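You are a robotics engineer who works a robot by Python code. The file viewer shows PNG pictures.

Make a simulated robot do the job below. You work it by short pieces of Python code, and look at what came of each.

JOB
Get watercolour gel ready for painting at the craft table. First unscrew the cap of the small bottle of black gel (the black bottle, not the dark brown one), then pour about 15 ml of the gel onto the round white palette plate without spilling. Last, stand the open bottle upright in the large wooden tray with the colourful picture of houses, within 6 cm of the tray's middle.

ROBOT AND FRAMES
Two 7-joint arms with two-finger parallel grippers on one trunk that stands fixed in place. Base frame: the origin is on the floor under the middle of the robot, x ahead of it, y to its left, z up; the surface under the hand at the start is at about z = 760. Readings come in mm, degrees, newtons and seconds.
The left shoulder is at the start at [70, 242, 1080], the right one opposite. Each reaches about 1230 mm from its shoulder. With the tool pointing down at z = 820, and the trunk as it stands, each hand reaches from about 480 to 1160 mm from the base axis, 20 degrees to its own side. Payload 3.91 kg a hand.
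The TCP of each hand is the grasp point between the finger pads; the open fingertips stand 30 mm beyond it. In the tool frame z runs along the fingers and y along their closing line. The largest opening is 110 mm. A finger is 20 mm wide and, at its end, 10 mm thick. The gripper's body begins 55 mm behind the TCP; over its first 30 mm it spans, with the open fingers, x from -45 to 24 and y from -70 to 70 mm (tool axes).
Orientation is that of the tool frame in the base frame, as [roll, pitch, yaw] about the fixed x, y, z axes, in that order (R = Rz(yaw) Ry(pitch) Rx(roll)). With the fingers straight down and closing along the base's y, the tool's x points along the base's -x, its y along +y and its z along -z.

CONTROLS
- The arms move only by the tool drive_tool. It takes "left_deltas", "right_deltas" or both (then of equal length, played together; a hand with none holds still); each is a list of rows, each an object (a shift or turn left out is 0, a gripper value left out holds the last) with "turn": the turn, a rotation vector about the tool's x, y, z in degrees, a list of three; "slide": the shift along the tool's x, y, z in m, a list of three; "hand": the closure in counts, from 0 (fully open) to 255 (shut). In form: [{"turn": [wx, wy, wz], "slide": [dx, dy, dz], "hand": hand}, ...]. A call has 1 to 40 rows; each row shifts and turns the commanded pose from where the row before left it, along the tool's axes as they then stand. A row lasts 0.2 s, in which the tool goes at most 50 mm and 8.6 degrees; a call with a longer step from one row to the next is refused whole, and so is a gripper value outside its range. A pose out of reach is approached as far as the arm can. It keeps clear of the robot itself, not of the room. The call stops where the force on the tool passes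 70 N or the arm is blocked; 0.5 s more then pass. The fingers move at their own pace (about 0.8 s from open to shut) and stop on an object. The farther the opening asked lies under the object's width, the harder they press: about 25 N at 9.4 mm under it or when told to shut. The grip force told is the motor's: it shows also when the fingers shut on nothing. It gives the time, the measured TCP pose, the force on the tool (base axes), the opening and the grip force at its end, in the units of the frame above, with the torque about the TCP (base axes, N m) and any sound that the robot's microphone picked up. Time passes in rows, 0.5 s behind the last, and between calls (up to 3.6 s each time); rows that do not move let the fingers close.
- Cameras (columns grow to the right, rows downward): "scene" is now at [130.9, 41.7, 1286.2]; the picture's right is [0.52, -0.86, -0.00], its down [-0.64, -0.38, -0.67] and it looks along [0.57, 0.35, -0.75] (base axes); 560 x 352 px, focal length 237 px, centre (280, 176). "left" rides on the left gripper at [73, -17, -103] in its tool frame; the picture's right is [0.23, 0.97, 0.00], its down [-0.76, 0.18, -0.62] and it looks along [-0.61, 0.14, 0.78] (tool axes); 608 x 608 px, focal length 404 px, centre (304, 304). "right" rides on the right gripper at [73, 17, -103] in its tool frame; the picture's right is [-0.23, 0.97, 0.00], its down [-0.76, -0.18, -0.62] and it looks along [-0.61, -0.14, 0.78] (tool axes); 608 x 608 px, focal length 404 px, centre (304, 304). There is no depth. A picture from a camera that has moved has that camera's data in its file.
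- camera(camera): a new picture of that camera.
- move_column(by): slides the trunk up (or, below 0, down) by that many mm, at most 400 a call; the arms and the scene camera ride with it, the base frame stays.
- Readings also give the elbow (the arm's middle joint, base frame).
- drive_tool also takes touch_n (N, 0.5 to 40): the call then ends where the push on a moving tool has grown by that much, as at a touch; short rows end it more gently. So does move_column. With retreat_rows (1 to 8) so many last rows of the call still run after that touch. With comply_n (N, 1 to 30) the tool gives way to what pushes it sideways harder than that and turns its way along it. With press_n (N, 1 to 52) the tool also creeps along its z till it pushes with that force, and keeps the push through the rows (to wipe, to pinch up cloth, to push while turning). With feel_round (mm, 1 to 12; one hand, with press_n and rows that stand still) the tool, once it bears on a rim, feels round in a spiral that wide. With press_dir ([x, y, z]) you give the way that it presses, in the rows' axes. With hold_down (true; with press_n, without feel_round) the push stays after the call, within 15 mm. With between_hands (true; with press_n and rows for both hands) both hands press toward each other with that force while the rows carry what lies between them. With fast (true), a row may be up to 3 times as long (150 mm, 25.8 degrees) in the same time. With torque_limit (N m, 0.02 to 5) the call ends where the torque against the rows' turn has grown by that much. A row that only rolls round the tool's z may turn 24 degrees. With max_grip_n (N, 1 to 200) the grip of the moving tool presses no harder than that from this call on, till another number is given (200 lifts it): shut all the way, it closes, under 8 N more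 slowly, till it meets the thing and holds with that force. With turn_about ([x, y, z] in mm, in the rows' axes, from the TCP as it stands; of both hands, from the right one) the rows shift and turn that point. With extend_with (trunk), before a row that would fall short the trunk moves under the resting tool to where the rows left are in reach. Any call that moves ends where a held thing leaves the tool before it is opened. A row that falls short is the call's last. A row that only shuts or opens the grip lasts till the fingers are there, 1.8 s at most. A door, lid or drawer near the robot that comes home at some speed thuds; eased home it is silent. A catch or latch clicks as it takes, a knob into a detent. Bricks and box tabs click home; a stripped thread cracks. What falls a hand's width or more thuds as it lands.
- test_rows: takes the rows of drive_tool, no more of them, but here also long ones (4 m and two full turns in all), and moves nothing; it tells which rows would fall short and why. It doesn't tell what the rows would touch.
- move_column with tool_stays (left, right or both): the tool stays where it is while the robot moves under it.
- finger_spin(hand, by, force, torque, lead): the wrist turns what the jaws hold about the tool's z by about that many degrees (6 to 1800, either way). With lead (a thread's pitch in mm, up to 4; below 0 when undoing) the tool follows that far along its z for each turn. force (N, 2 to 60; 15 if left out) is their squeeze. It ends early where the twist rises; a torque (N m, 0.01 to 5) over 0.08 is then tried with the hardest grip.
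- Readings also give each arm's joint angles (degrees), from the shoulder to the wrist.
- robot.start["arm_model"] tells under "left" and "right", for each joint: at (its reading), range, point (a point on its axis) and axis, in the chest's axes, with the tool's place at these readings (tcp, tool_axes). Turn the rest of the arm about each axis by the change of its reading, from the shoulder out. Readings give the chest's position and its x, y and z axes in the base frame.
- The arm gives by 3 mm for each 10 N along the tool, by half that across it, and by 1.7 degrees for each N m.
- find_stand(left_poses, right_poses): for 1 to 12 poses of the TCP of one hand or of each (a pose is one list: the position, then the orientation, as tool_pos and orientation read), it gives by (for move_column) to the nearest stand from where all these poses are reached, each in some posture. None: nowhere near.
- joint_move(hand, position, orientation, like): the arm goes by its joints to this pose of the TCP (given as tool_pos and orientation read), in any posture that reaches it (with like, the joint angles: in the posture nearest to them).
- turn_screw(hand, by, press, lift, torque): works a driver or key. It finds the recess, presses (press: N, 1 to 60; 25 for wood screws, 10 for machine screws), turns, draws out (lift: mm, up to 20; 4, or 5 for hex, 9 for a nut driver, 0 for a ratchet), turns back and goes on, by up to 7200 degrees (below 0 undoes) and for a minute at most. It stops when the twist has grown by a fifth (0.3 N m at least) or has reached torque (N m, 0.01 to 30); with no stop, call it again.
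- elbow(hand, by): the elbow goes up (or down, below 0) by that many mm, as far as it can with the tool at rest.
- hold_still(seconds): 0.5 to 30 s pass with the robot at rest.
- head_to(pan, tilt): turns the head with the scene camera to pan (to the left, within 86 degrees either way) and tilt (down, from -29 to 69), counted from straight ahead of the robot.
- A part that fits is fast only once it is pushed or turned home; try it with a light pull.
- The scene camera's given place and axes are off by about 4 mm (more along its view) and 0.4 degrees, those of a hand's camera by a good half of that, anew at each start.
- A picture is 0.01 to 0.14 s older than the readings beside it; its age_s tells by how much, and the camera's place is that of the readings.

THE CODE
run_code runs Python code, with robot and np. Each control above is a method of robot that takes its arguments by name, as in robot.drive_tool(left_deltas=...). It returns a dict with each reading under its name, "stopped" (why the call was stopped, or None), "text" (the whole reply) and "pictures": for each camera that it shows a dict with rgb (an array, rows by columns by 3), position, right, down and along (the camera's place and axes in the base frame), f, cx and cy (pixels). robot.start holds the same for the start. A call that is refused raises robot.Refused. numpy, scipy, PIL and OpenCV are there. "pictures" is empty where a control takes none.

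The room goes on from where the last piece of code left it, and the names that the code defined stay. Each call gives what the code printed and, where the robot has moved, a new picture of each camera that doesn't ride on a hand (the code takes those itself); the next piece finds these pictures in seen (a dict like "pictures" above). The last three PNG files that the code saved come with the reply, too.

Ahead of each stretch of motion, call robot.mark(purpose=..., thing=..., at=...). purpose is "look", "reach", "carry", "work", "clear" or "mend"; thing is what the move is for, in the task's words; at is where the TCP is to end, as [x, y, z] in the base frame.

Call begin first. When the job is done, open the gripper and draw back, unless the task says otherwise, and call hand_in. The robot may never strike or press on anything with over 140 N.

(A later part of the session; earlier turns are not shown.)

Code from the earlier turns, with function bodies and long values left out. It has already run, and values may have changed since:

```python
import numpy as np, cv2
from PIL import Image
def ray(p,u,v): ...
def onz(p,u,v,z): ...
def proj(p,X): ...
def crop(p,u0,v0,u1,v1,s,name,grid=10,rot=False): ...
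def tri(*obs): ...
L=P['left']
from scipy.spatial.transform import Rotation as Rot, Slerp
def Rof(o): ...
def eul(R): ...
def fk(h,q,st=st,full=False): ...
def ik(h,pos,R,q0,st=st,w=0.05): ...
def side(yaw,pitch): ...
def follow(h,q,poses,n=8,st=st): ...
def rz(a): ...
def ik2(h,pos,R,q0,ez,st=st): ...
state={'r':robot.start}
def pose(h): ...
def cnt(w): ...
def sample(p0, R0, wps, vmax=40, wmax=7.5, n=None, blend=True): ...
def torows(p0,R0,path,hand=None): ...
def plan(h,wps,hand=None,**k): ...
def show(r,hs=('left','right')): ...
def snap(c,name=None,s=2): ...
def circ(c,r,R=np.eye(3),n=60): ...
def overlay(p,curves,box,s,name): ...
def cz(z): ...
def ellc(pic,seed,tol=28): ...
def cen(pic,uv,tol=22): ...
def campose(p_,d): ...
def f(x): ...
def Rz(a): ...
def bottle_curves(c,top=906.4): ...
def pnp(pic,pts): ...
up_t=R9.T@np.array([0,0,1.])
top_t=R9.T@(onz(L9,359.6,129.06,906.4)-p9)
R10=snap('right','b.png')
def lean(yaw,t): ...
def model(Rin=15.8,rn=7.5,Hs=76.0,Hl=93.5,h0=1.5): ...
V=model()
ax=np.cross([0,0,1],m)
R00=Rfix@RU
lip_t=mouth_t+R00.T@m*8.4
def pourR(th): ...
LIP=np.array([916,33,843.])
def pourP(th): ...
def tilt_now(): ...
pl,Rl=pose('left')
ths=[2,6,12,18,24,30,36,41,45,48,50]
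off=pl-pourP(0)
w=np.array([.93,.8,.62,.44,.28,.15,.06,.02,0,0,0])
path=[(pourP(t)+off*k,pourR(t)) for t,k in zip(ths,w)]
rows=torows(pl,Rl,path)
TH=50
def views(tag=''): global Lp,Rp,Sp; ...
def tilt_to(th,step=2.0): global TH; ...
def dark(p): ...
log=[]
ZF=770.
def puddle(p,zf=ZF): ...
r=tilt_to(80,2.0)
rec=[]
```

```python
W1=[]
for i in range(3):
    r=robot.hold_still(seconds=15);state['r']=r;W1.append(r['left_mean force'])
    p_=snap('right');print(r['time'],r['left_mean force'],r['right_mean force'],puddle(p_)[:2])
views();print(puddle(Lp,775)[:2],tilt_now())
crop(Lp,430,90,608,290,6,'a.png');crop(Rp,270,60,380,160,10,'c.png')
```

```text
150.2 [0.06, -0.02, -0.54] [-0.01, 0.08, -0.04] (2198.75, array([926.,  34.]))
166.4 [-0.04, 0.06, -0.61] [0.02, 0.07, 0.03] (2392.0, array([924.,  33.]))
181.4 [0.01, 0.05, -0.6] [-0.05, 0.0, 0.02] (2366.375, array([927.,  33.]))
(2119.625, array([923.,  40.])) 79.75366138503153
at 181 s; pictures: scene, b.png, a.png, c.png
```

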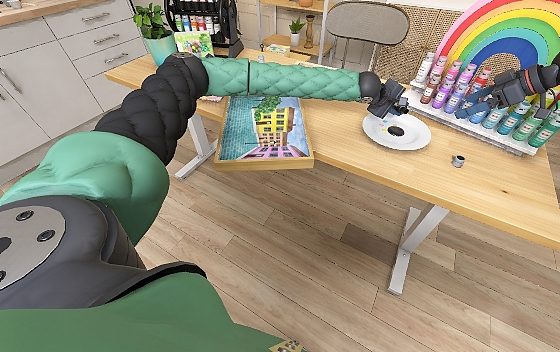

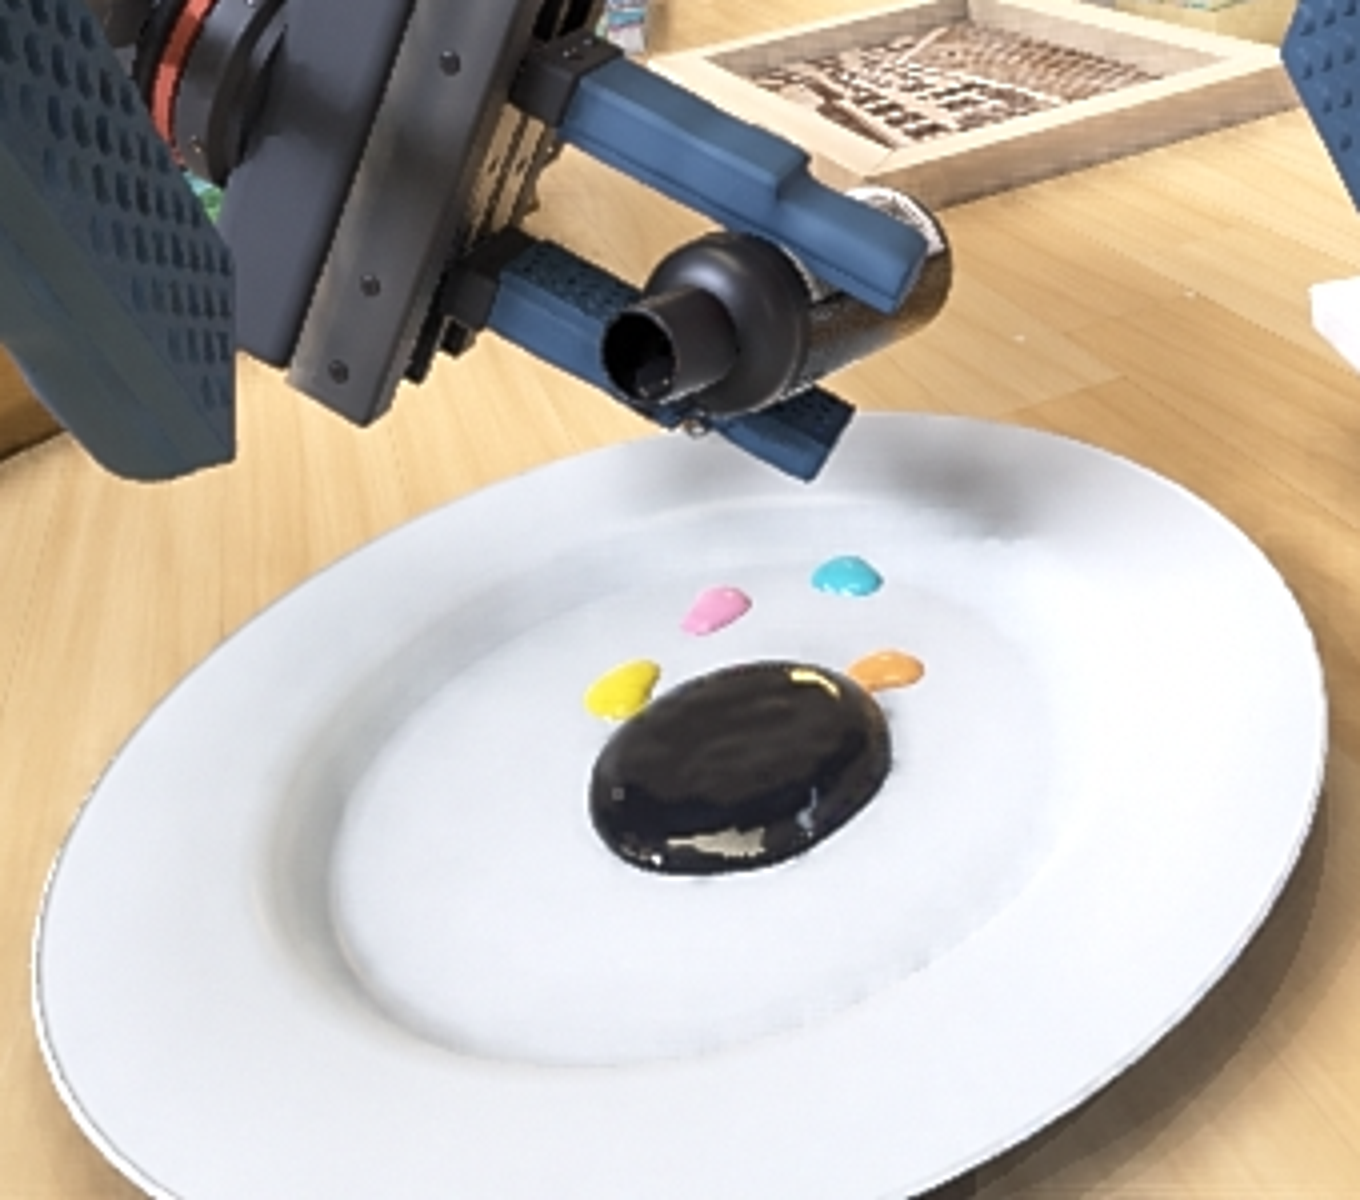

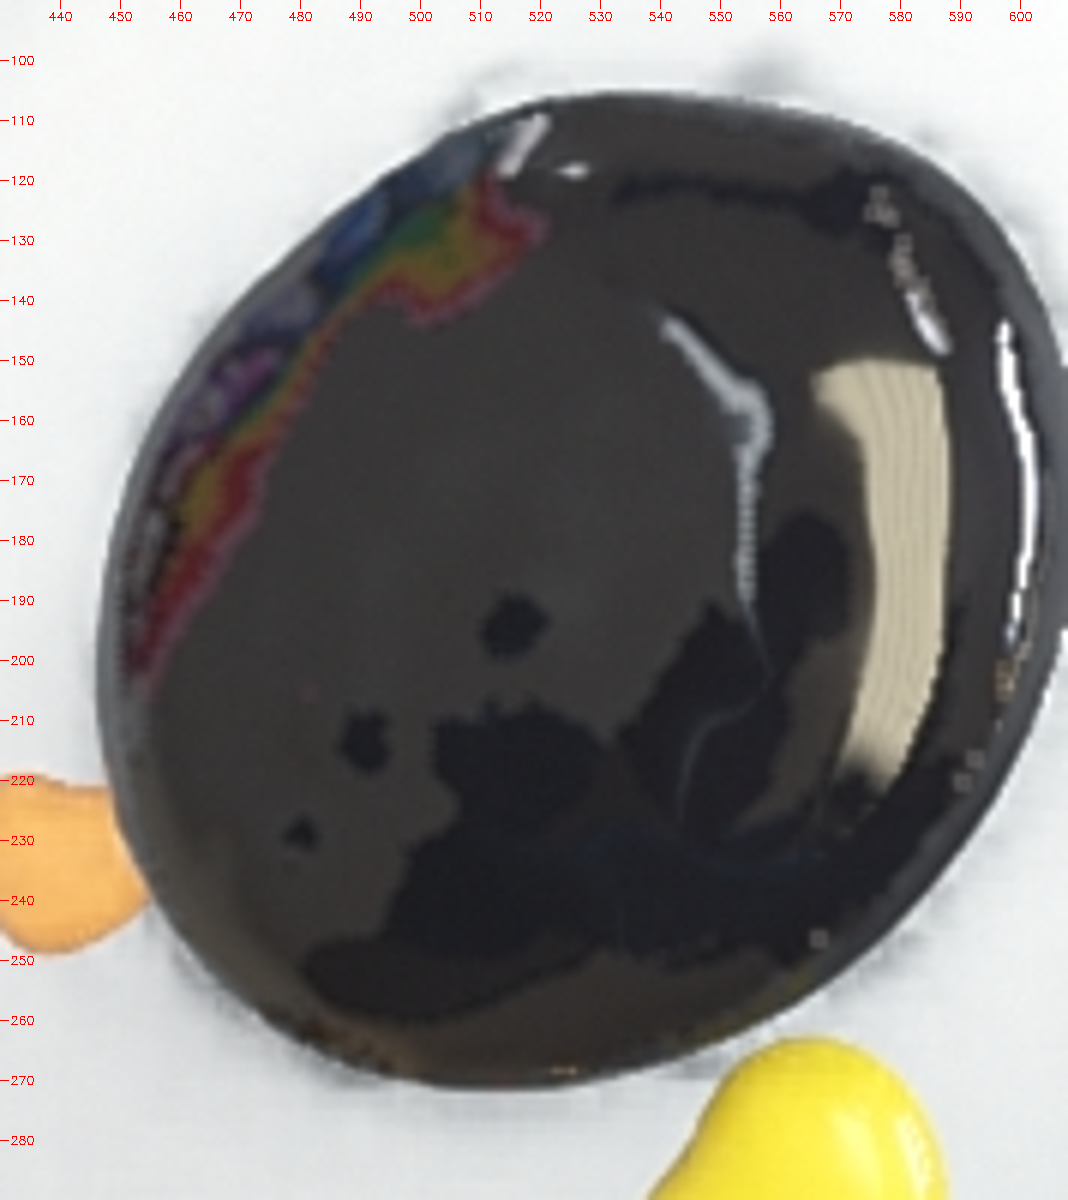

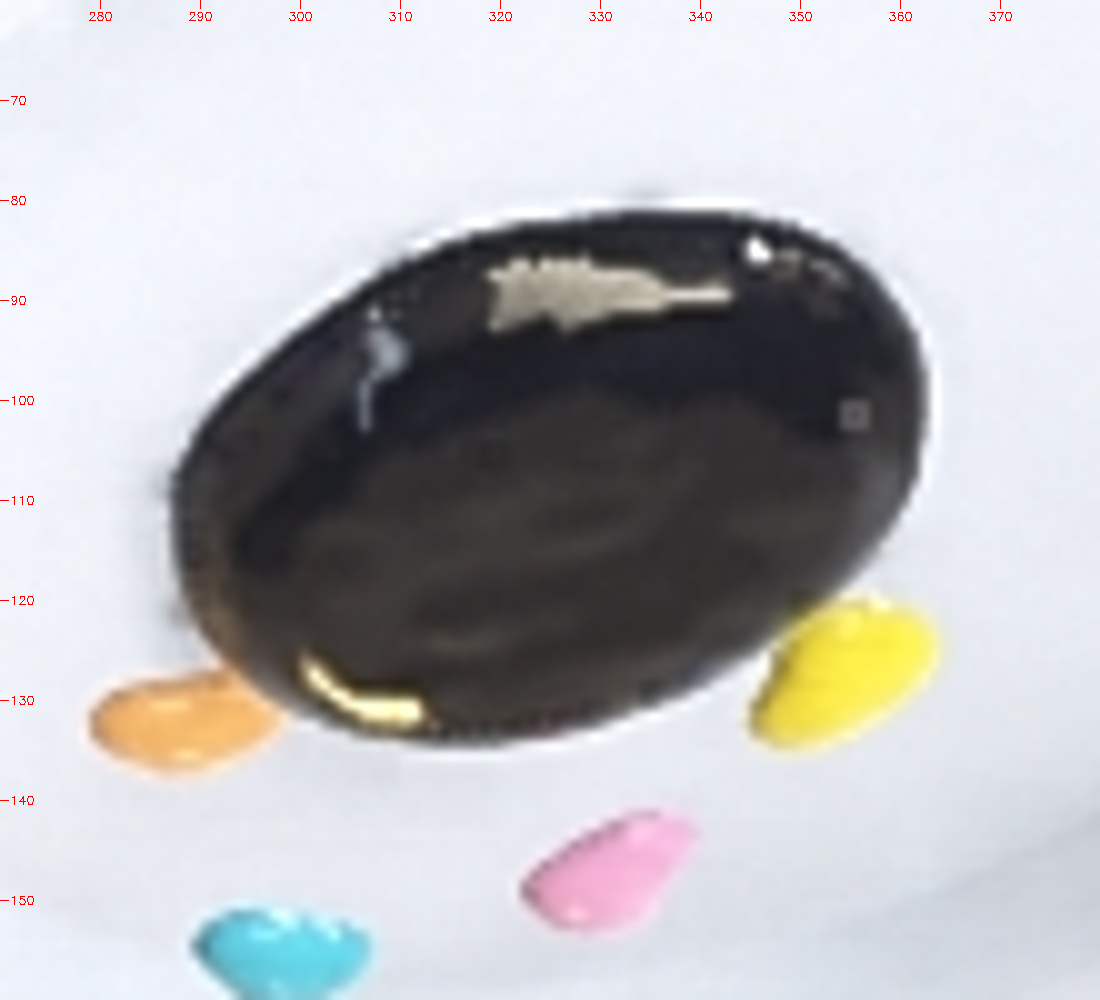

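```python
def outline(p,seed,box,thr=135,s=4):
    u0,v0,u1,v1=box
    a=cv2.resize(p['rgb'][v0:v1,u0:u1],None,fx=s,fy=s,interpolation=cv2.INTER_CUBIC)
    mk=(a.max(2)<thr).astype(np.uint8)
    mk=cv2.morphologyEx(mk,cv2.MORPH_CLOSE,np.ones((5,5),np.uint8))
    cs,_=cv2.findContours(mk,cv2.RETR_EXTERNAL,cv2.CHAIN_APPROX_NONE)
    sd=((seed[0]-u0)*s,(seed[1]-v0)*s)
    c=[c for c in cs if cv2.pointPolygonTest(c,sd,False)>=0][0]
    h_=cv2.convexHull(c);return (h_[:,0]+.5)/s+[u0,v0],cv2.contourArea(h_)/s/s
oR,aR=outline(Rp,(325,108),(260,55,395,160));oL,aL=outline(Lp,(525,190),(425,80,608,300))
print('px areas',[round(outline(x[3],(325,108),(260,55,395,160))[1]) for x in rec],aR,aL)
def colc(p,seed): return ellc(p,seed,45)[:2]
crop(Lp,380,180,608,400,5,'a.png')
for n,a_,b_ in [('yellow',(354,128),(561,289)),('pink',(331,147),(494,334))]:
    a2,b2=colc(Rp,a_),colc(Lp,b_);print(n,np.round(a2,1),np.round(b2,1),tri((Rp,*a2),(Lp,*b2)),tri((Rp,*a2),(R10,*{'yellow':(369,199),'pink':(359,230)}[n])))
print(Lp['position'],Rp['position'])
```

```text
px areas [780, 1023, 1213, 1386, 1527, 1699, 1830, 1917] 3052.375 21271.75
yellow [354.4 127.2] [561.6 291.4] (array([911.3,  75.8, 762.5]), [1.2, 1.2]) (array([912.1,  77.5, 762. ]), [0.5, 0.5])
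pink [330.5 149.7] [512.5 339.5] (array([934.9,  96.6, 760.2]), [5.3, 5.3]) (array([936.9,  93. , 765. ]), [1.8, 1.8])
[845.2  55.9 914.1] [ 875.5 -232.5  957.4]
at 181 s; pictures: a.png
```

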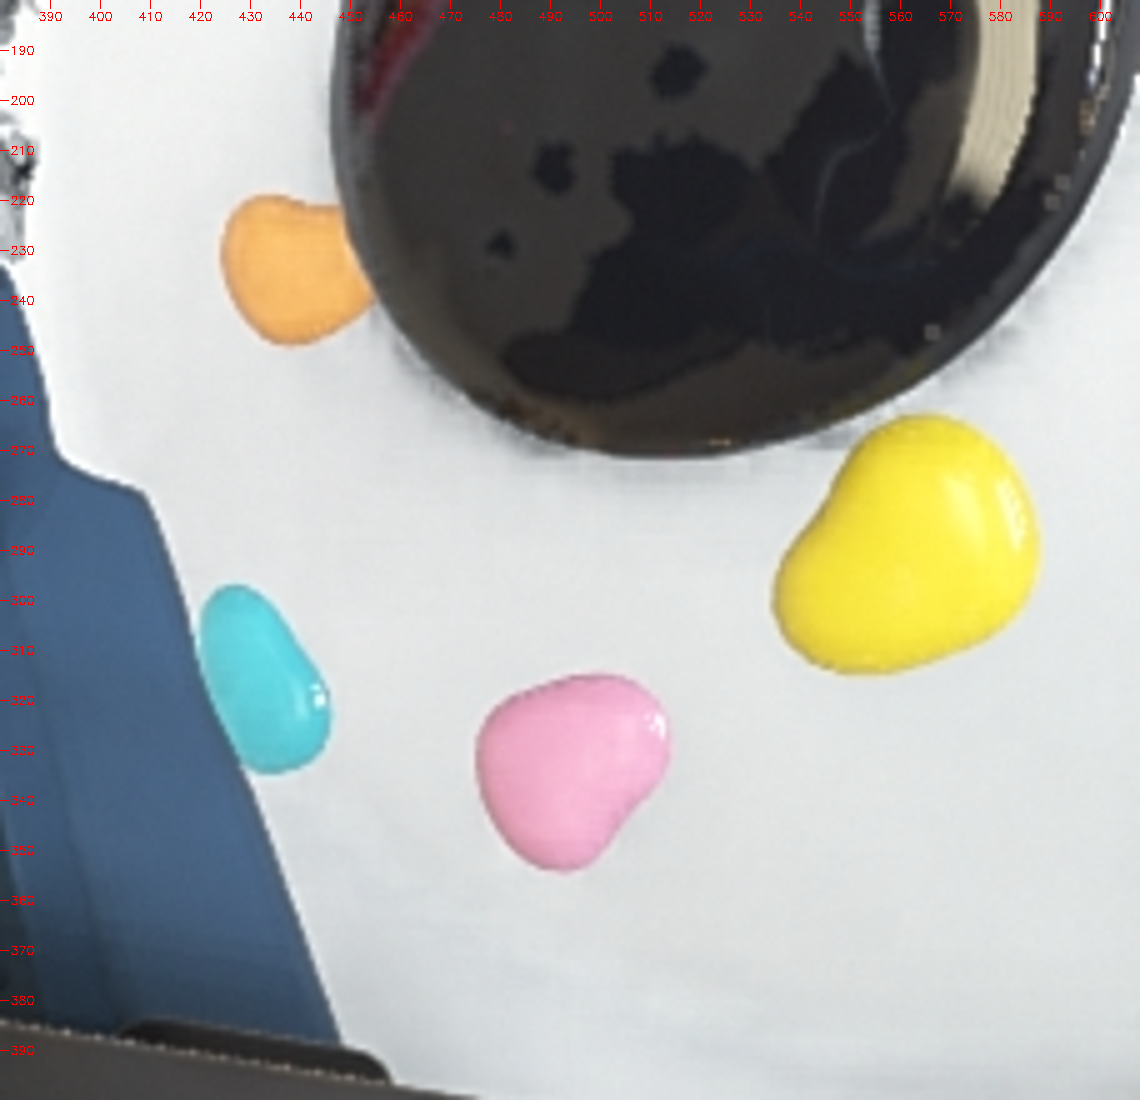

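```python
LpA,RpA,aRA=Lp,Rp,aR;tA=tilt_now();RA=pose('left')[1]
robot.mark(purpose='work',thing='pour the black gel onto the white palette plate',at=pourP(81).round().tolist())
r=tilt_to(81.2,2.0);print(r['time'],tilt_now())
W2=[]
for sec in (10,15,15):
    r=robot.hold_still(seconds=sec);state['r']=r;W2.append((sec,r['left_mean force']))
    p_=snap('right');print(r['time'],r['left_mean force'],outline(p_,(325,108),(260,55,395,160))[1])
views();print(tilt_now(),np.degrees(Rot.from_matrix(pose('left')[1]@RA.T).as_rotvec())@ax)
```

```text
182.1 81.26007766344266
192.5 [0.03, 0.02, -0.56] 3464.71875
208.8 [-0.03, 0.05, -0.53] 3677.71875
224.1 [0.01, 0.01, -0.59] 3678.3125
81.26007766344266 1.5058824108736624
at 224 s; pictures: scene, a.png, b.png, c.png
```

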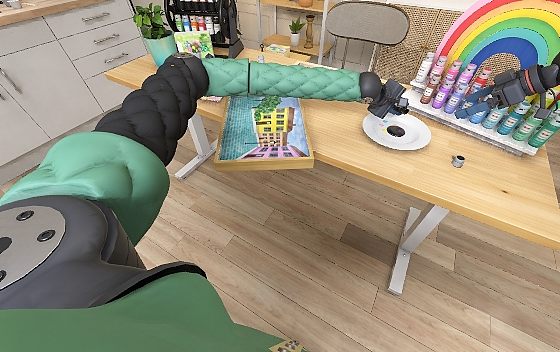

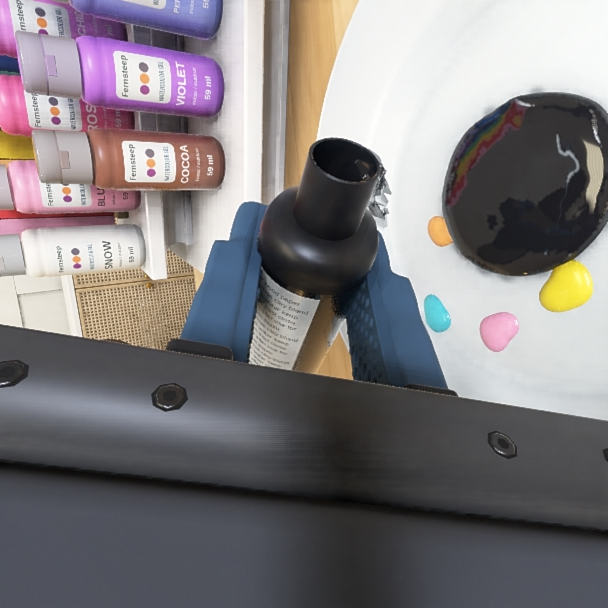

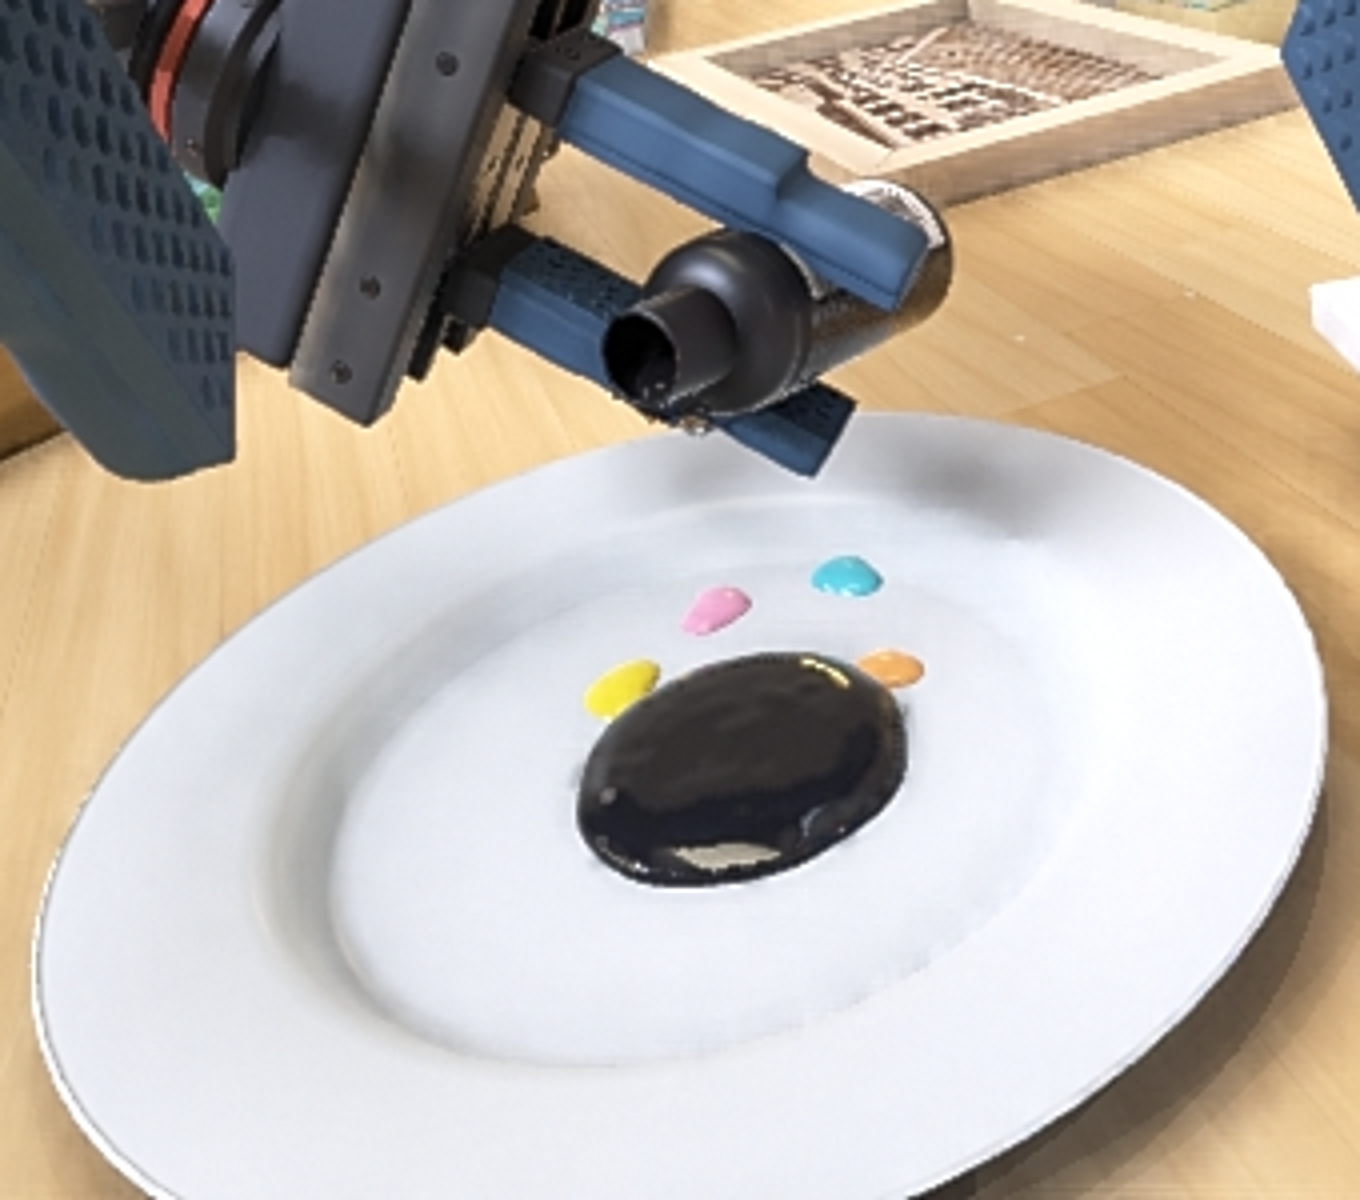

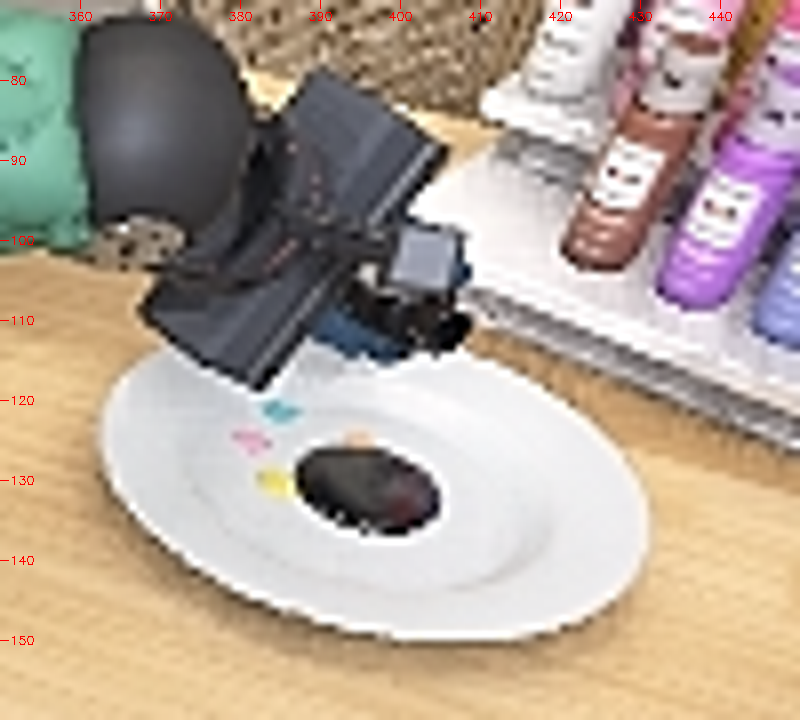

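```python
# true tilt step from the left pictures
sift=cv2.SIFT_create();mk=np.zeros((608,608),np.uint8);mk[:325,:240]=255;mk[225:,175:]=0
g1,g2=[cv2.cvtColor(p_['rgb'],cv2.COLOR_RGB2GRAY) for p_ in (LpA,Lp)]
pts=cv2.goodFeaturesToTrack(g1,300,0.02,5,mask=mk);p2,ok,_=cv2.calcOpticalFlowPyrLK(g1,g2,pts,None,winSize=(15,15),maxLevel=3)
pts,p2=pts[ok[:,0]==1,0],p2[ok[:,0]==1,0]
far=(pts[:,0]>85)&(pts[:,0]<150)&(pts[:,1]>280)&(pts[:,1]<320)
for a_,b_ in list(zip(pts[far],p2[far]))[:8]:
    d1=ray(LpA,*a_)[1];d2=ray(LpA,*b_)[1];f1=d1-ax*(d1@ax);f2=d2-ax*(d2@ax)
    print(a_,b_.round(1),round(np.degrees(np.arctan2(np.cross(f2,f1)@ax,f1@f2)),2))
dabR=np.array([(354.6,127.2),(330.7,147.2),(298,155.2),(288.5,132.2)]);dabL=np.array([(561.5,290),(493.5,333),(432,316),(439,233.5)])
zf=766
for zl in (766,769,772):
    QR=np.array([onz(RpA,*uv,zf+1)[:2] for uv in dabR]);QL=np.array([onz(LpA,*uv,zl+1)[:2] for uv in dabL])
    M,_=cv2.estimateAffinePartial2D(QL,QR,method=cv2.LMEDS);print(zl,'scale',np.hypot(M[0,0],M[0,1]).round(3),(QL@M[:,:2].T+M[:,2]-QR).round(1).tolist())
    OR=np.array([onz(RpA,*uv,zf)[:2] for uv in oR]);OL=np.array([onz(LpA,*uv,zl)[:2] for uv in oL])@M[:,:2].T+M[:,2]
    print('  support right-left',[(a_,round(float((OR@[np.cos(np.radians(a_)),np.sin(np.radians(a_))]).max()-(OL@[np.cos(np.radians(a_)),np.sin(np.radians(a_))]).max()),1)) for a_ in range(0,360,45)],cv2.contourArea(OL.astype(np.float32)))
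for h0 in (0,1,2,3):
    print(h0,[round(V(t,h0)-V(81.2,h0),1) for t in (71,72,73,74)],'per deg',round(V(80,h0)-V(81,h0),2))
```

```text
[ 96. 291.] [110.9 288.7] 2.18
[ 88. 292.] [103.2 289.8] 2.19
[ 92. 318.] [ 99.5 313.4] 1.15
[ 87. 309.] [ 94.4 304.5] 1.14
[102. 281.] [105.6 280.1] 0.55
[ 89. 299.] [100.5 297.3] 1.63
[125. 288.] [128.6 286.7] 0.58
[106. 310.] [116.7 304.7] 1.67
766 scale 1.008 [[0.4, -0.3], [-0.1, 0.3], [0.1, 0.3], [-0.4, -0.3]]
  support right-left [(0, -1.2), (45, 1.8), (90, 3.6), (135, 1.9), (180, 0.7), (225, -1.1), (270, -2.0), (315, -2.1)] 2618.120685250862
769 scale 1.029 [[0.4, -0.3], [-0.1, 0.3], [0.1, 0.3], [-0.4, -0.3]]
  support right-left [(0, -1.2), (45, 1.8), (90, 3.6), (135, 1.9), (180, 0.7), (225, -1.1), (270, -2.0), (315, -2.1)] 2618.85673630354
772 scale 1.051 [[0.4, -0.3], [-0.1, 0.3], [0.1, 0.3], [-0.4, -0.3]]
  support right-left [(0, -1.2), (45, 1.8), (90, 3.6), (135, 1.9), (180, 0.7), (225, -1.1), (270, -2.0), (315, -2.1)] 2619.6258212858957
0 [17.8, 16.7, 15.5, 14.2] per deg 2.23
1 [16.8, 15.9, 14.8, 13.6] per deg 2.21
2 [15.8, 14.9, 13.9, 12.8] per deg 2.17
3 [14.6, 13.8, 13.0, 12.0] per deg 2.12
at 224 s; pictures: none, as the robot has not moved
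```

```python
robot.mark(purpose='work',thing='pour the black gel onto the white palette plate',at=pourP(81.7).round().tolist())
r=tilt_to(81.7,2.0);print(r['time'],tilt_now())
for sec in (10,6):
    r=robot.hold_still(seconds=sec);state['r']=r;W2.append((sec,r['left_mean force']))
    p_=snap('right');print(r['time'],r['left_mean force'],outline(p_,(325,108),(260,55,395,160))[1])
views();print(outline(Rp,(325,108),(260,55,395,160))[1])
```

```text
224.6 81.69486758805155
234.6 [0.0, -0.03, -0.48] 3676.59375
240.6 [0.08, 0.06, -0.54] 3667.78125
3665.75
at 241 s; pictures: scene, a.png, b.png, c.png
```

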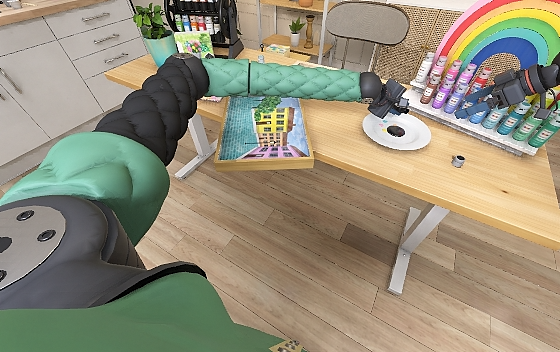

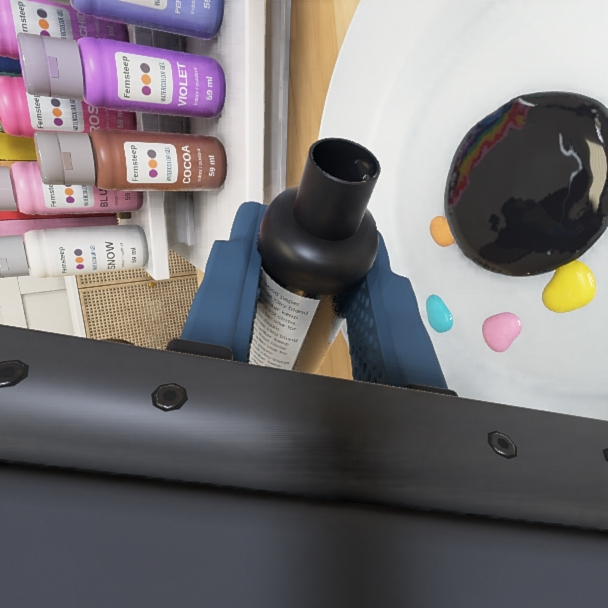

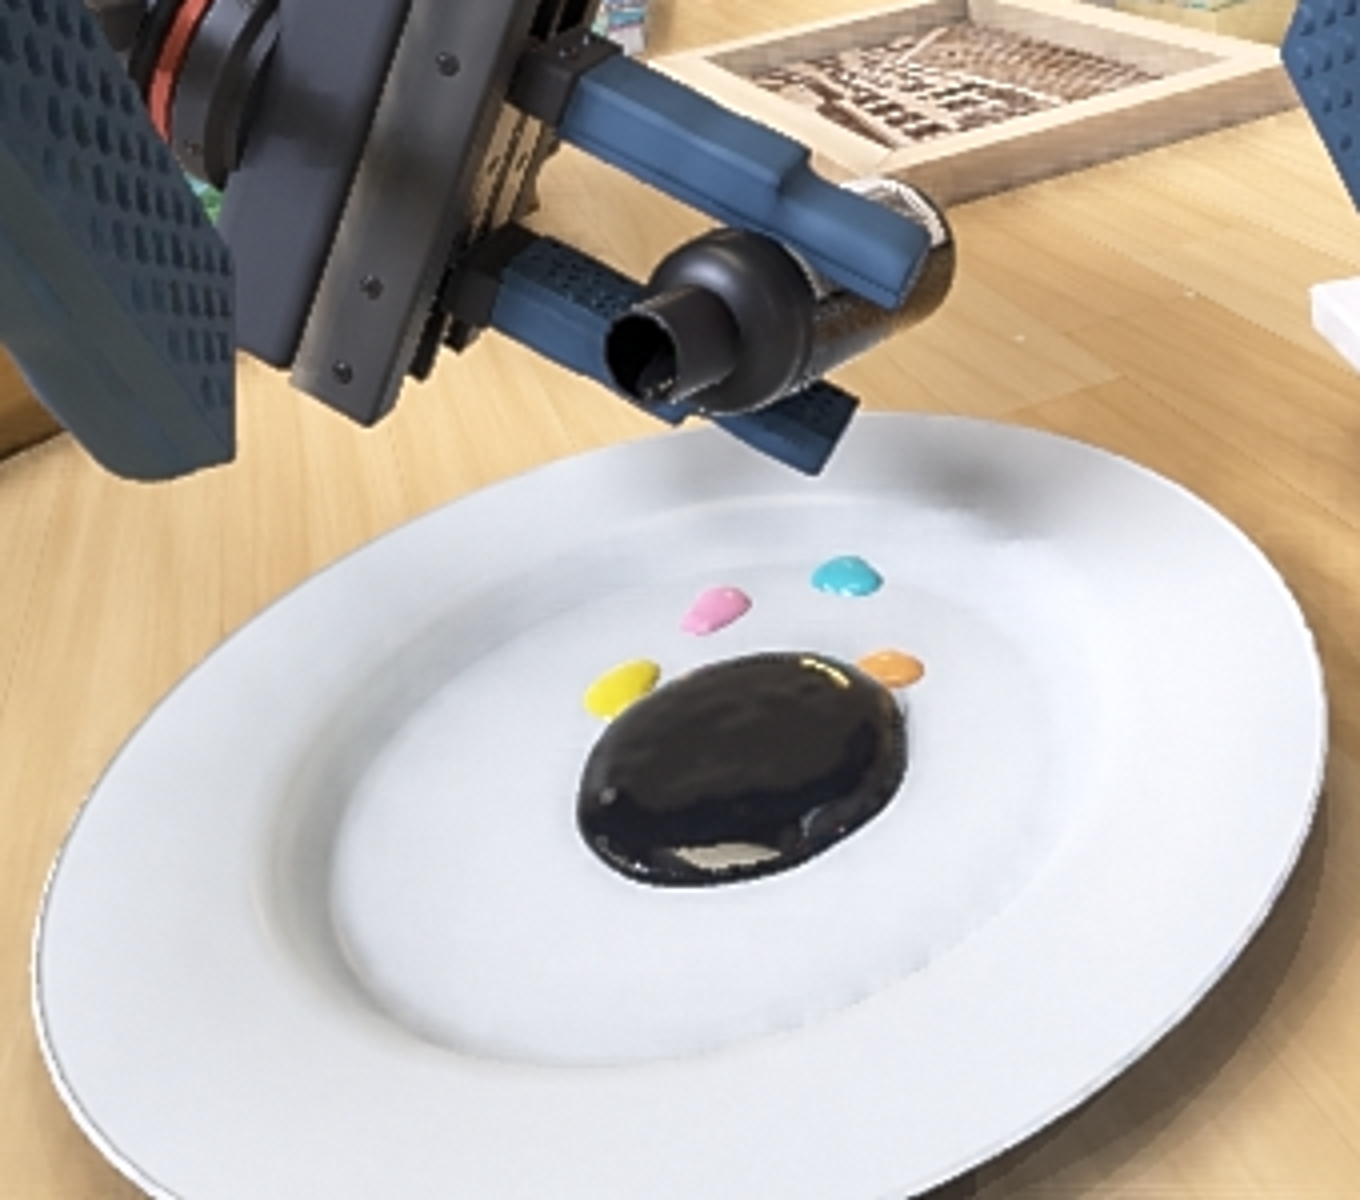

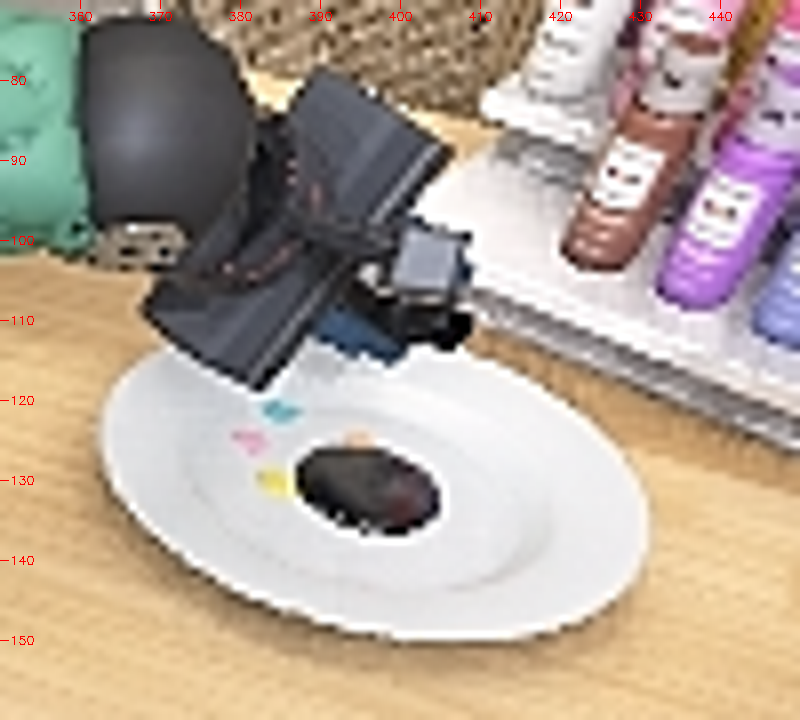

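```python
base_t=top_t-up_t*102
RT=Rz(15)@R00
BT=np.array([728,459,800.])
pT=BT-RT@base_t;print(pT)
ths=[79,73,65.5,58,50.5,43,35.5,28,20.5,13,6.5,2]
path=[]
for i,t in enumerate(ths):
    k=np.clip((i-4)/7,0,1)**2
    path.append((pourP(t)+k*np.array([-25,42,4]),pourR(t)))
p1=path[-1][0]
n=14;v=np.r_[0.6,0.85,np.ones(n-5),0.8,0.5,0.25];s_=np.cumsum(v)/v.sum()
for s1 in s_:
    pp=p1+(pT-p1)*s1;pp[2]=np.interp(s1,[0,0.25,0.8,0.93,1],[p1[2],888,884,868,pT[2]])
    path.append((pp,Rz(15*s1)@R00))
rows=torows(pourP(TH),pourR(TH),path)
print([a.round().tolist() for a,_ in path]);print(max(np.linalg.norm(r_['slide']) for r_ in rows))
q=state['r']['left_joint angles']
for a,Ra in path: q,e_=ik('left',a,Ra,q,state['r'])
print(q.round(),fk('left',q,state['r'],True)[2][3].round())
t=robot.test_rows(left_deltas=rows)['text'];print(t)
assert 'every row' in t
robot.mark(purpose='carry',thing='open bottle of black gel to the wooden tray',at=[727,461,820])
r=show(robot.drive_tool(left_deltas=rows),('left',));print(tilt_now())
L20=snap('left','a.png');S20=snap('scene');crop(S20,170,50,350,190,7,'b.png');R20=snap('right','c.png',1)
```

```text
[727.08516342 460.52186165 848.09934353]
[[950.0, 64.0, 843.0], [950.0, 64.0, 838.0], [950.0, 63.0, 836.0], [948.0, 62.0, 836.0], [946.0, 60.0, 837.0], [943.0, 59.0, 840.0], [939.0, 59.0, 842.0], [933.0, 61.0, 845.0], [926.0, 64.0, 848.0], [917.0, 68.0, 851.0], [907.0, 74.0, 855.0], [898.0, 83.0, 858.0], [890.0, 102.0, 864.0], [877.0, 129.0, 873.0], [863.0, 160.0, 883.0], [849.0, 192.0, 888.0], [835.0, 223.0, 887.0], [820.0, 255.0, 887.0], [806.0, 286.0, 886.0], [792.0, 317.0, 885.0], [778.0, 349.0, 885.0], [763.0, 380.0, 884.0], [749.0, 412.0, 875.0], [738.0, 437.0, 866.0], [731.0, 453.0, 854.0], [727.0, 461.0, 848.0]]
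0.03590498516771918
[ 43.  79. -56. 101. 159. -44.  91.] [179. 766. 993.]
every row is in reach
t 246.9 stopped None
left tool_pos=[725.8, 461.4, 847.3] orientation=[179.4, -75.2, -64.9] contact_force=[0.9, -1.7, -0.2] torque=[-0.02, -0.03, 0.0] gripper_width=29.0 finger_force=24.6 joint angles=[45.7, 80.0, -59.2, 102.3, 160.5, -43.0, 89.1] elbow=[172.0, 771.4, 1001.6]
0.20650562207732442
at 247 s; pictures: scene, a.png, b.png, c.png
```

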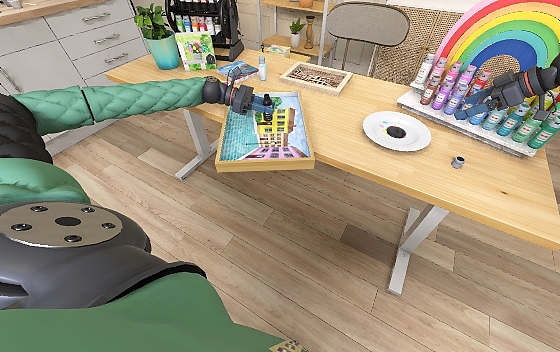

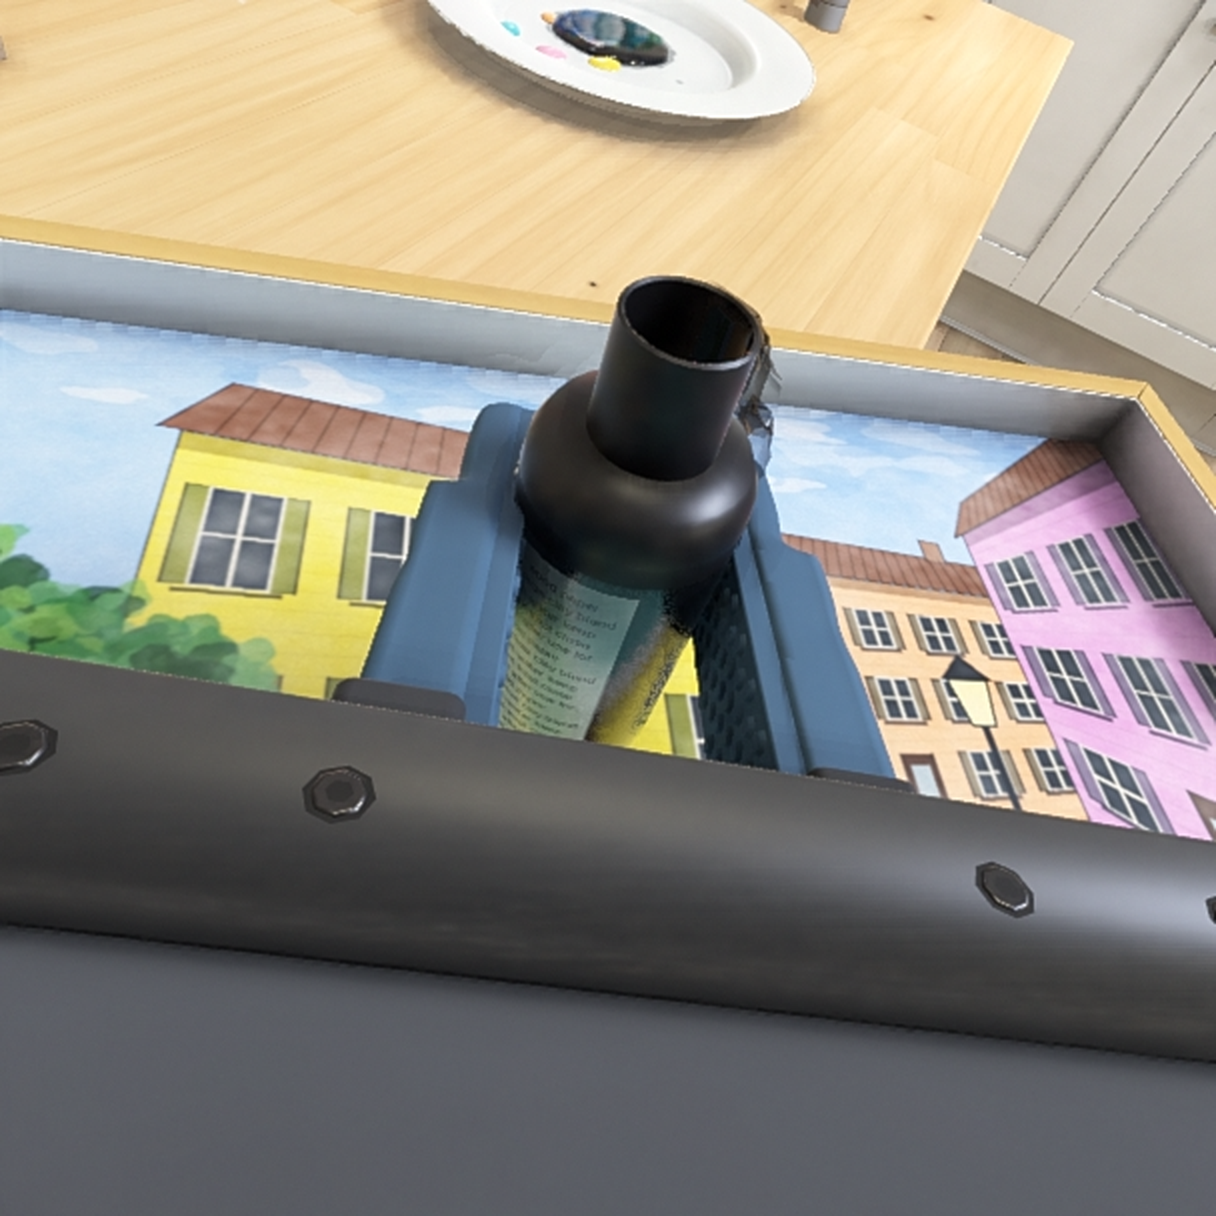

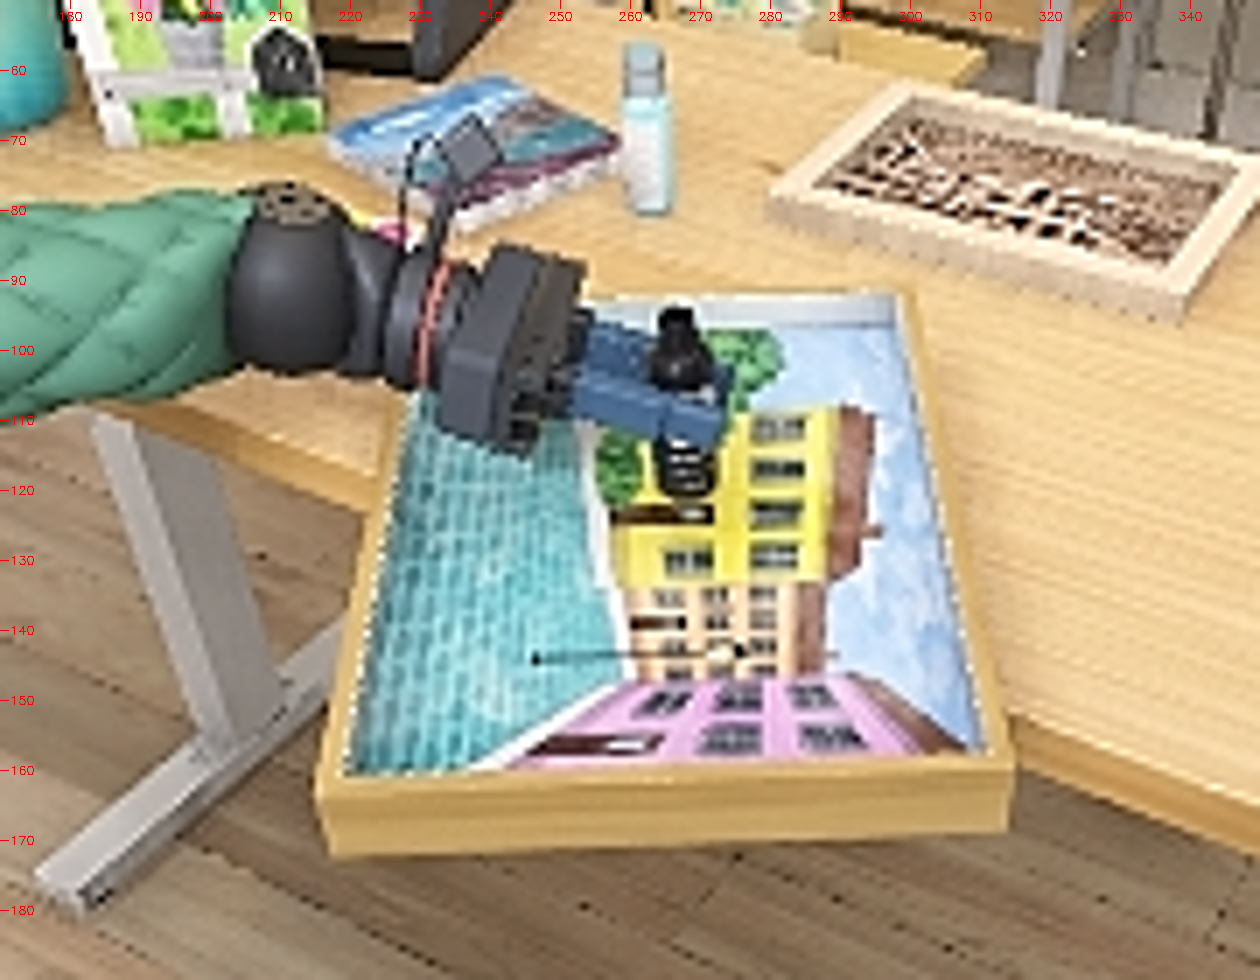

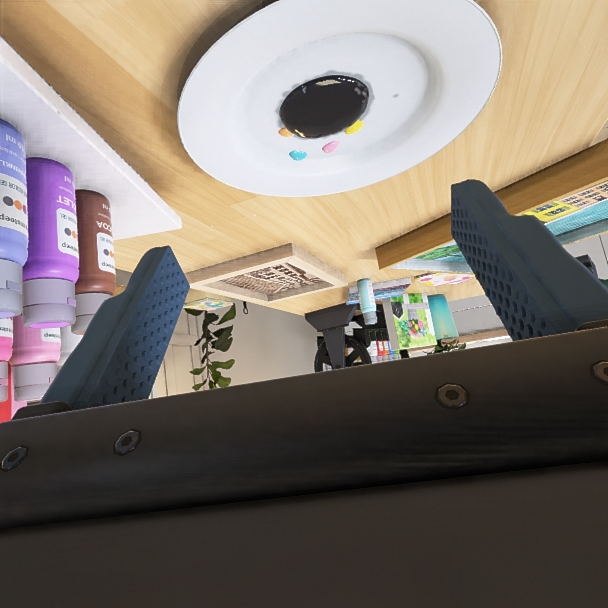

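```python
sp=onz(L20,296.5,142.5,765);print('spot',sp,proj(L,sp))
u,v=proj(L,sp).astype(int)
a=Image.fromarray(L['rgb'][v-40:v+40,u-40:u+40]).resize((480,480),Image.BICUBIC)
b=Image.fromarray(L20['rgb'][102:182,256:336]).resize((480,480),Image.BICUBIC)
c_=Image.fromarray(L20['rgb'][140:240,330:430]).resize((480,480),Image.BICUBIC)
im=Image.new('RGB',(1440,480));im.paste(a,(0,0));im.paste(b,(480,0));im.paste(c_,(960,0));im.save('a.png')
crop(R20,250,40,430,180,7,'b.png');crop(L20,230,0,400,70,8,'c.png')
print('area',outline(R20,(325,108),(260,55,395,160),thr=100)[1],outline(Rp,(325,108),(260,55,395,160),thr=100)[1])
print('floor pts',tri((L20,80,212),(L,367.5,281)),tri((L20,117,191),(L,349,277)),tri((L20,465,271),(L,324,86)))
print('near right corner',onz(L20,573,191,799),'rim',onz(L20,0,108,799))
cs=[onz(S20,*uv,798) for uv in [(215,162),(314.8,158.5),(300,90.7),(229.5,92)]];print(np.round(cs),np.mean(cs,0))
print('bottle mouth in scene',onz(S20,266.7,95,893))
```

```text
spot [814.34627927 268.11132309 765.        ] [234.55505292 217.09561687]
area 4153.40625 3579.375
floor pts (array([855. , 437.5, 780.9]), [1.2, 1.2]) (array([853.7, 413.5, 781.3]), [0.7, 0.7]) (array([661.5, 330.8, 780.5]), [0.3, 0.3])
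near right corner [612.10570502 210.50430274 799.        ] rim [924.9351407  417.86992806 799.        ]
[[452. 461. 798.]
 [614. 217. 798.]
 [942. 440. 798.]
 [787. 679. 798.]] [698.64561796 449.23472337 798.        ]
bottle mouth in scene [705.13262554 441.37515207 893.        ]
at 247 s; pictures: a.png, b.png, c.png
```

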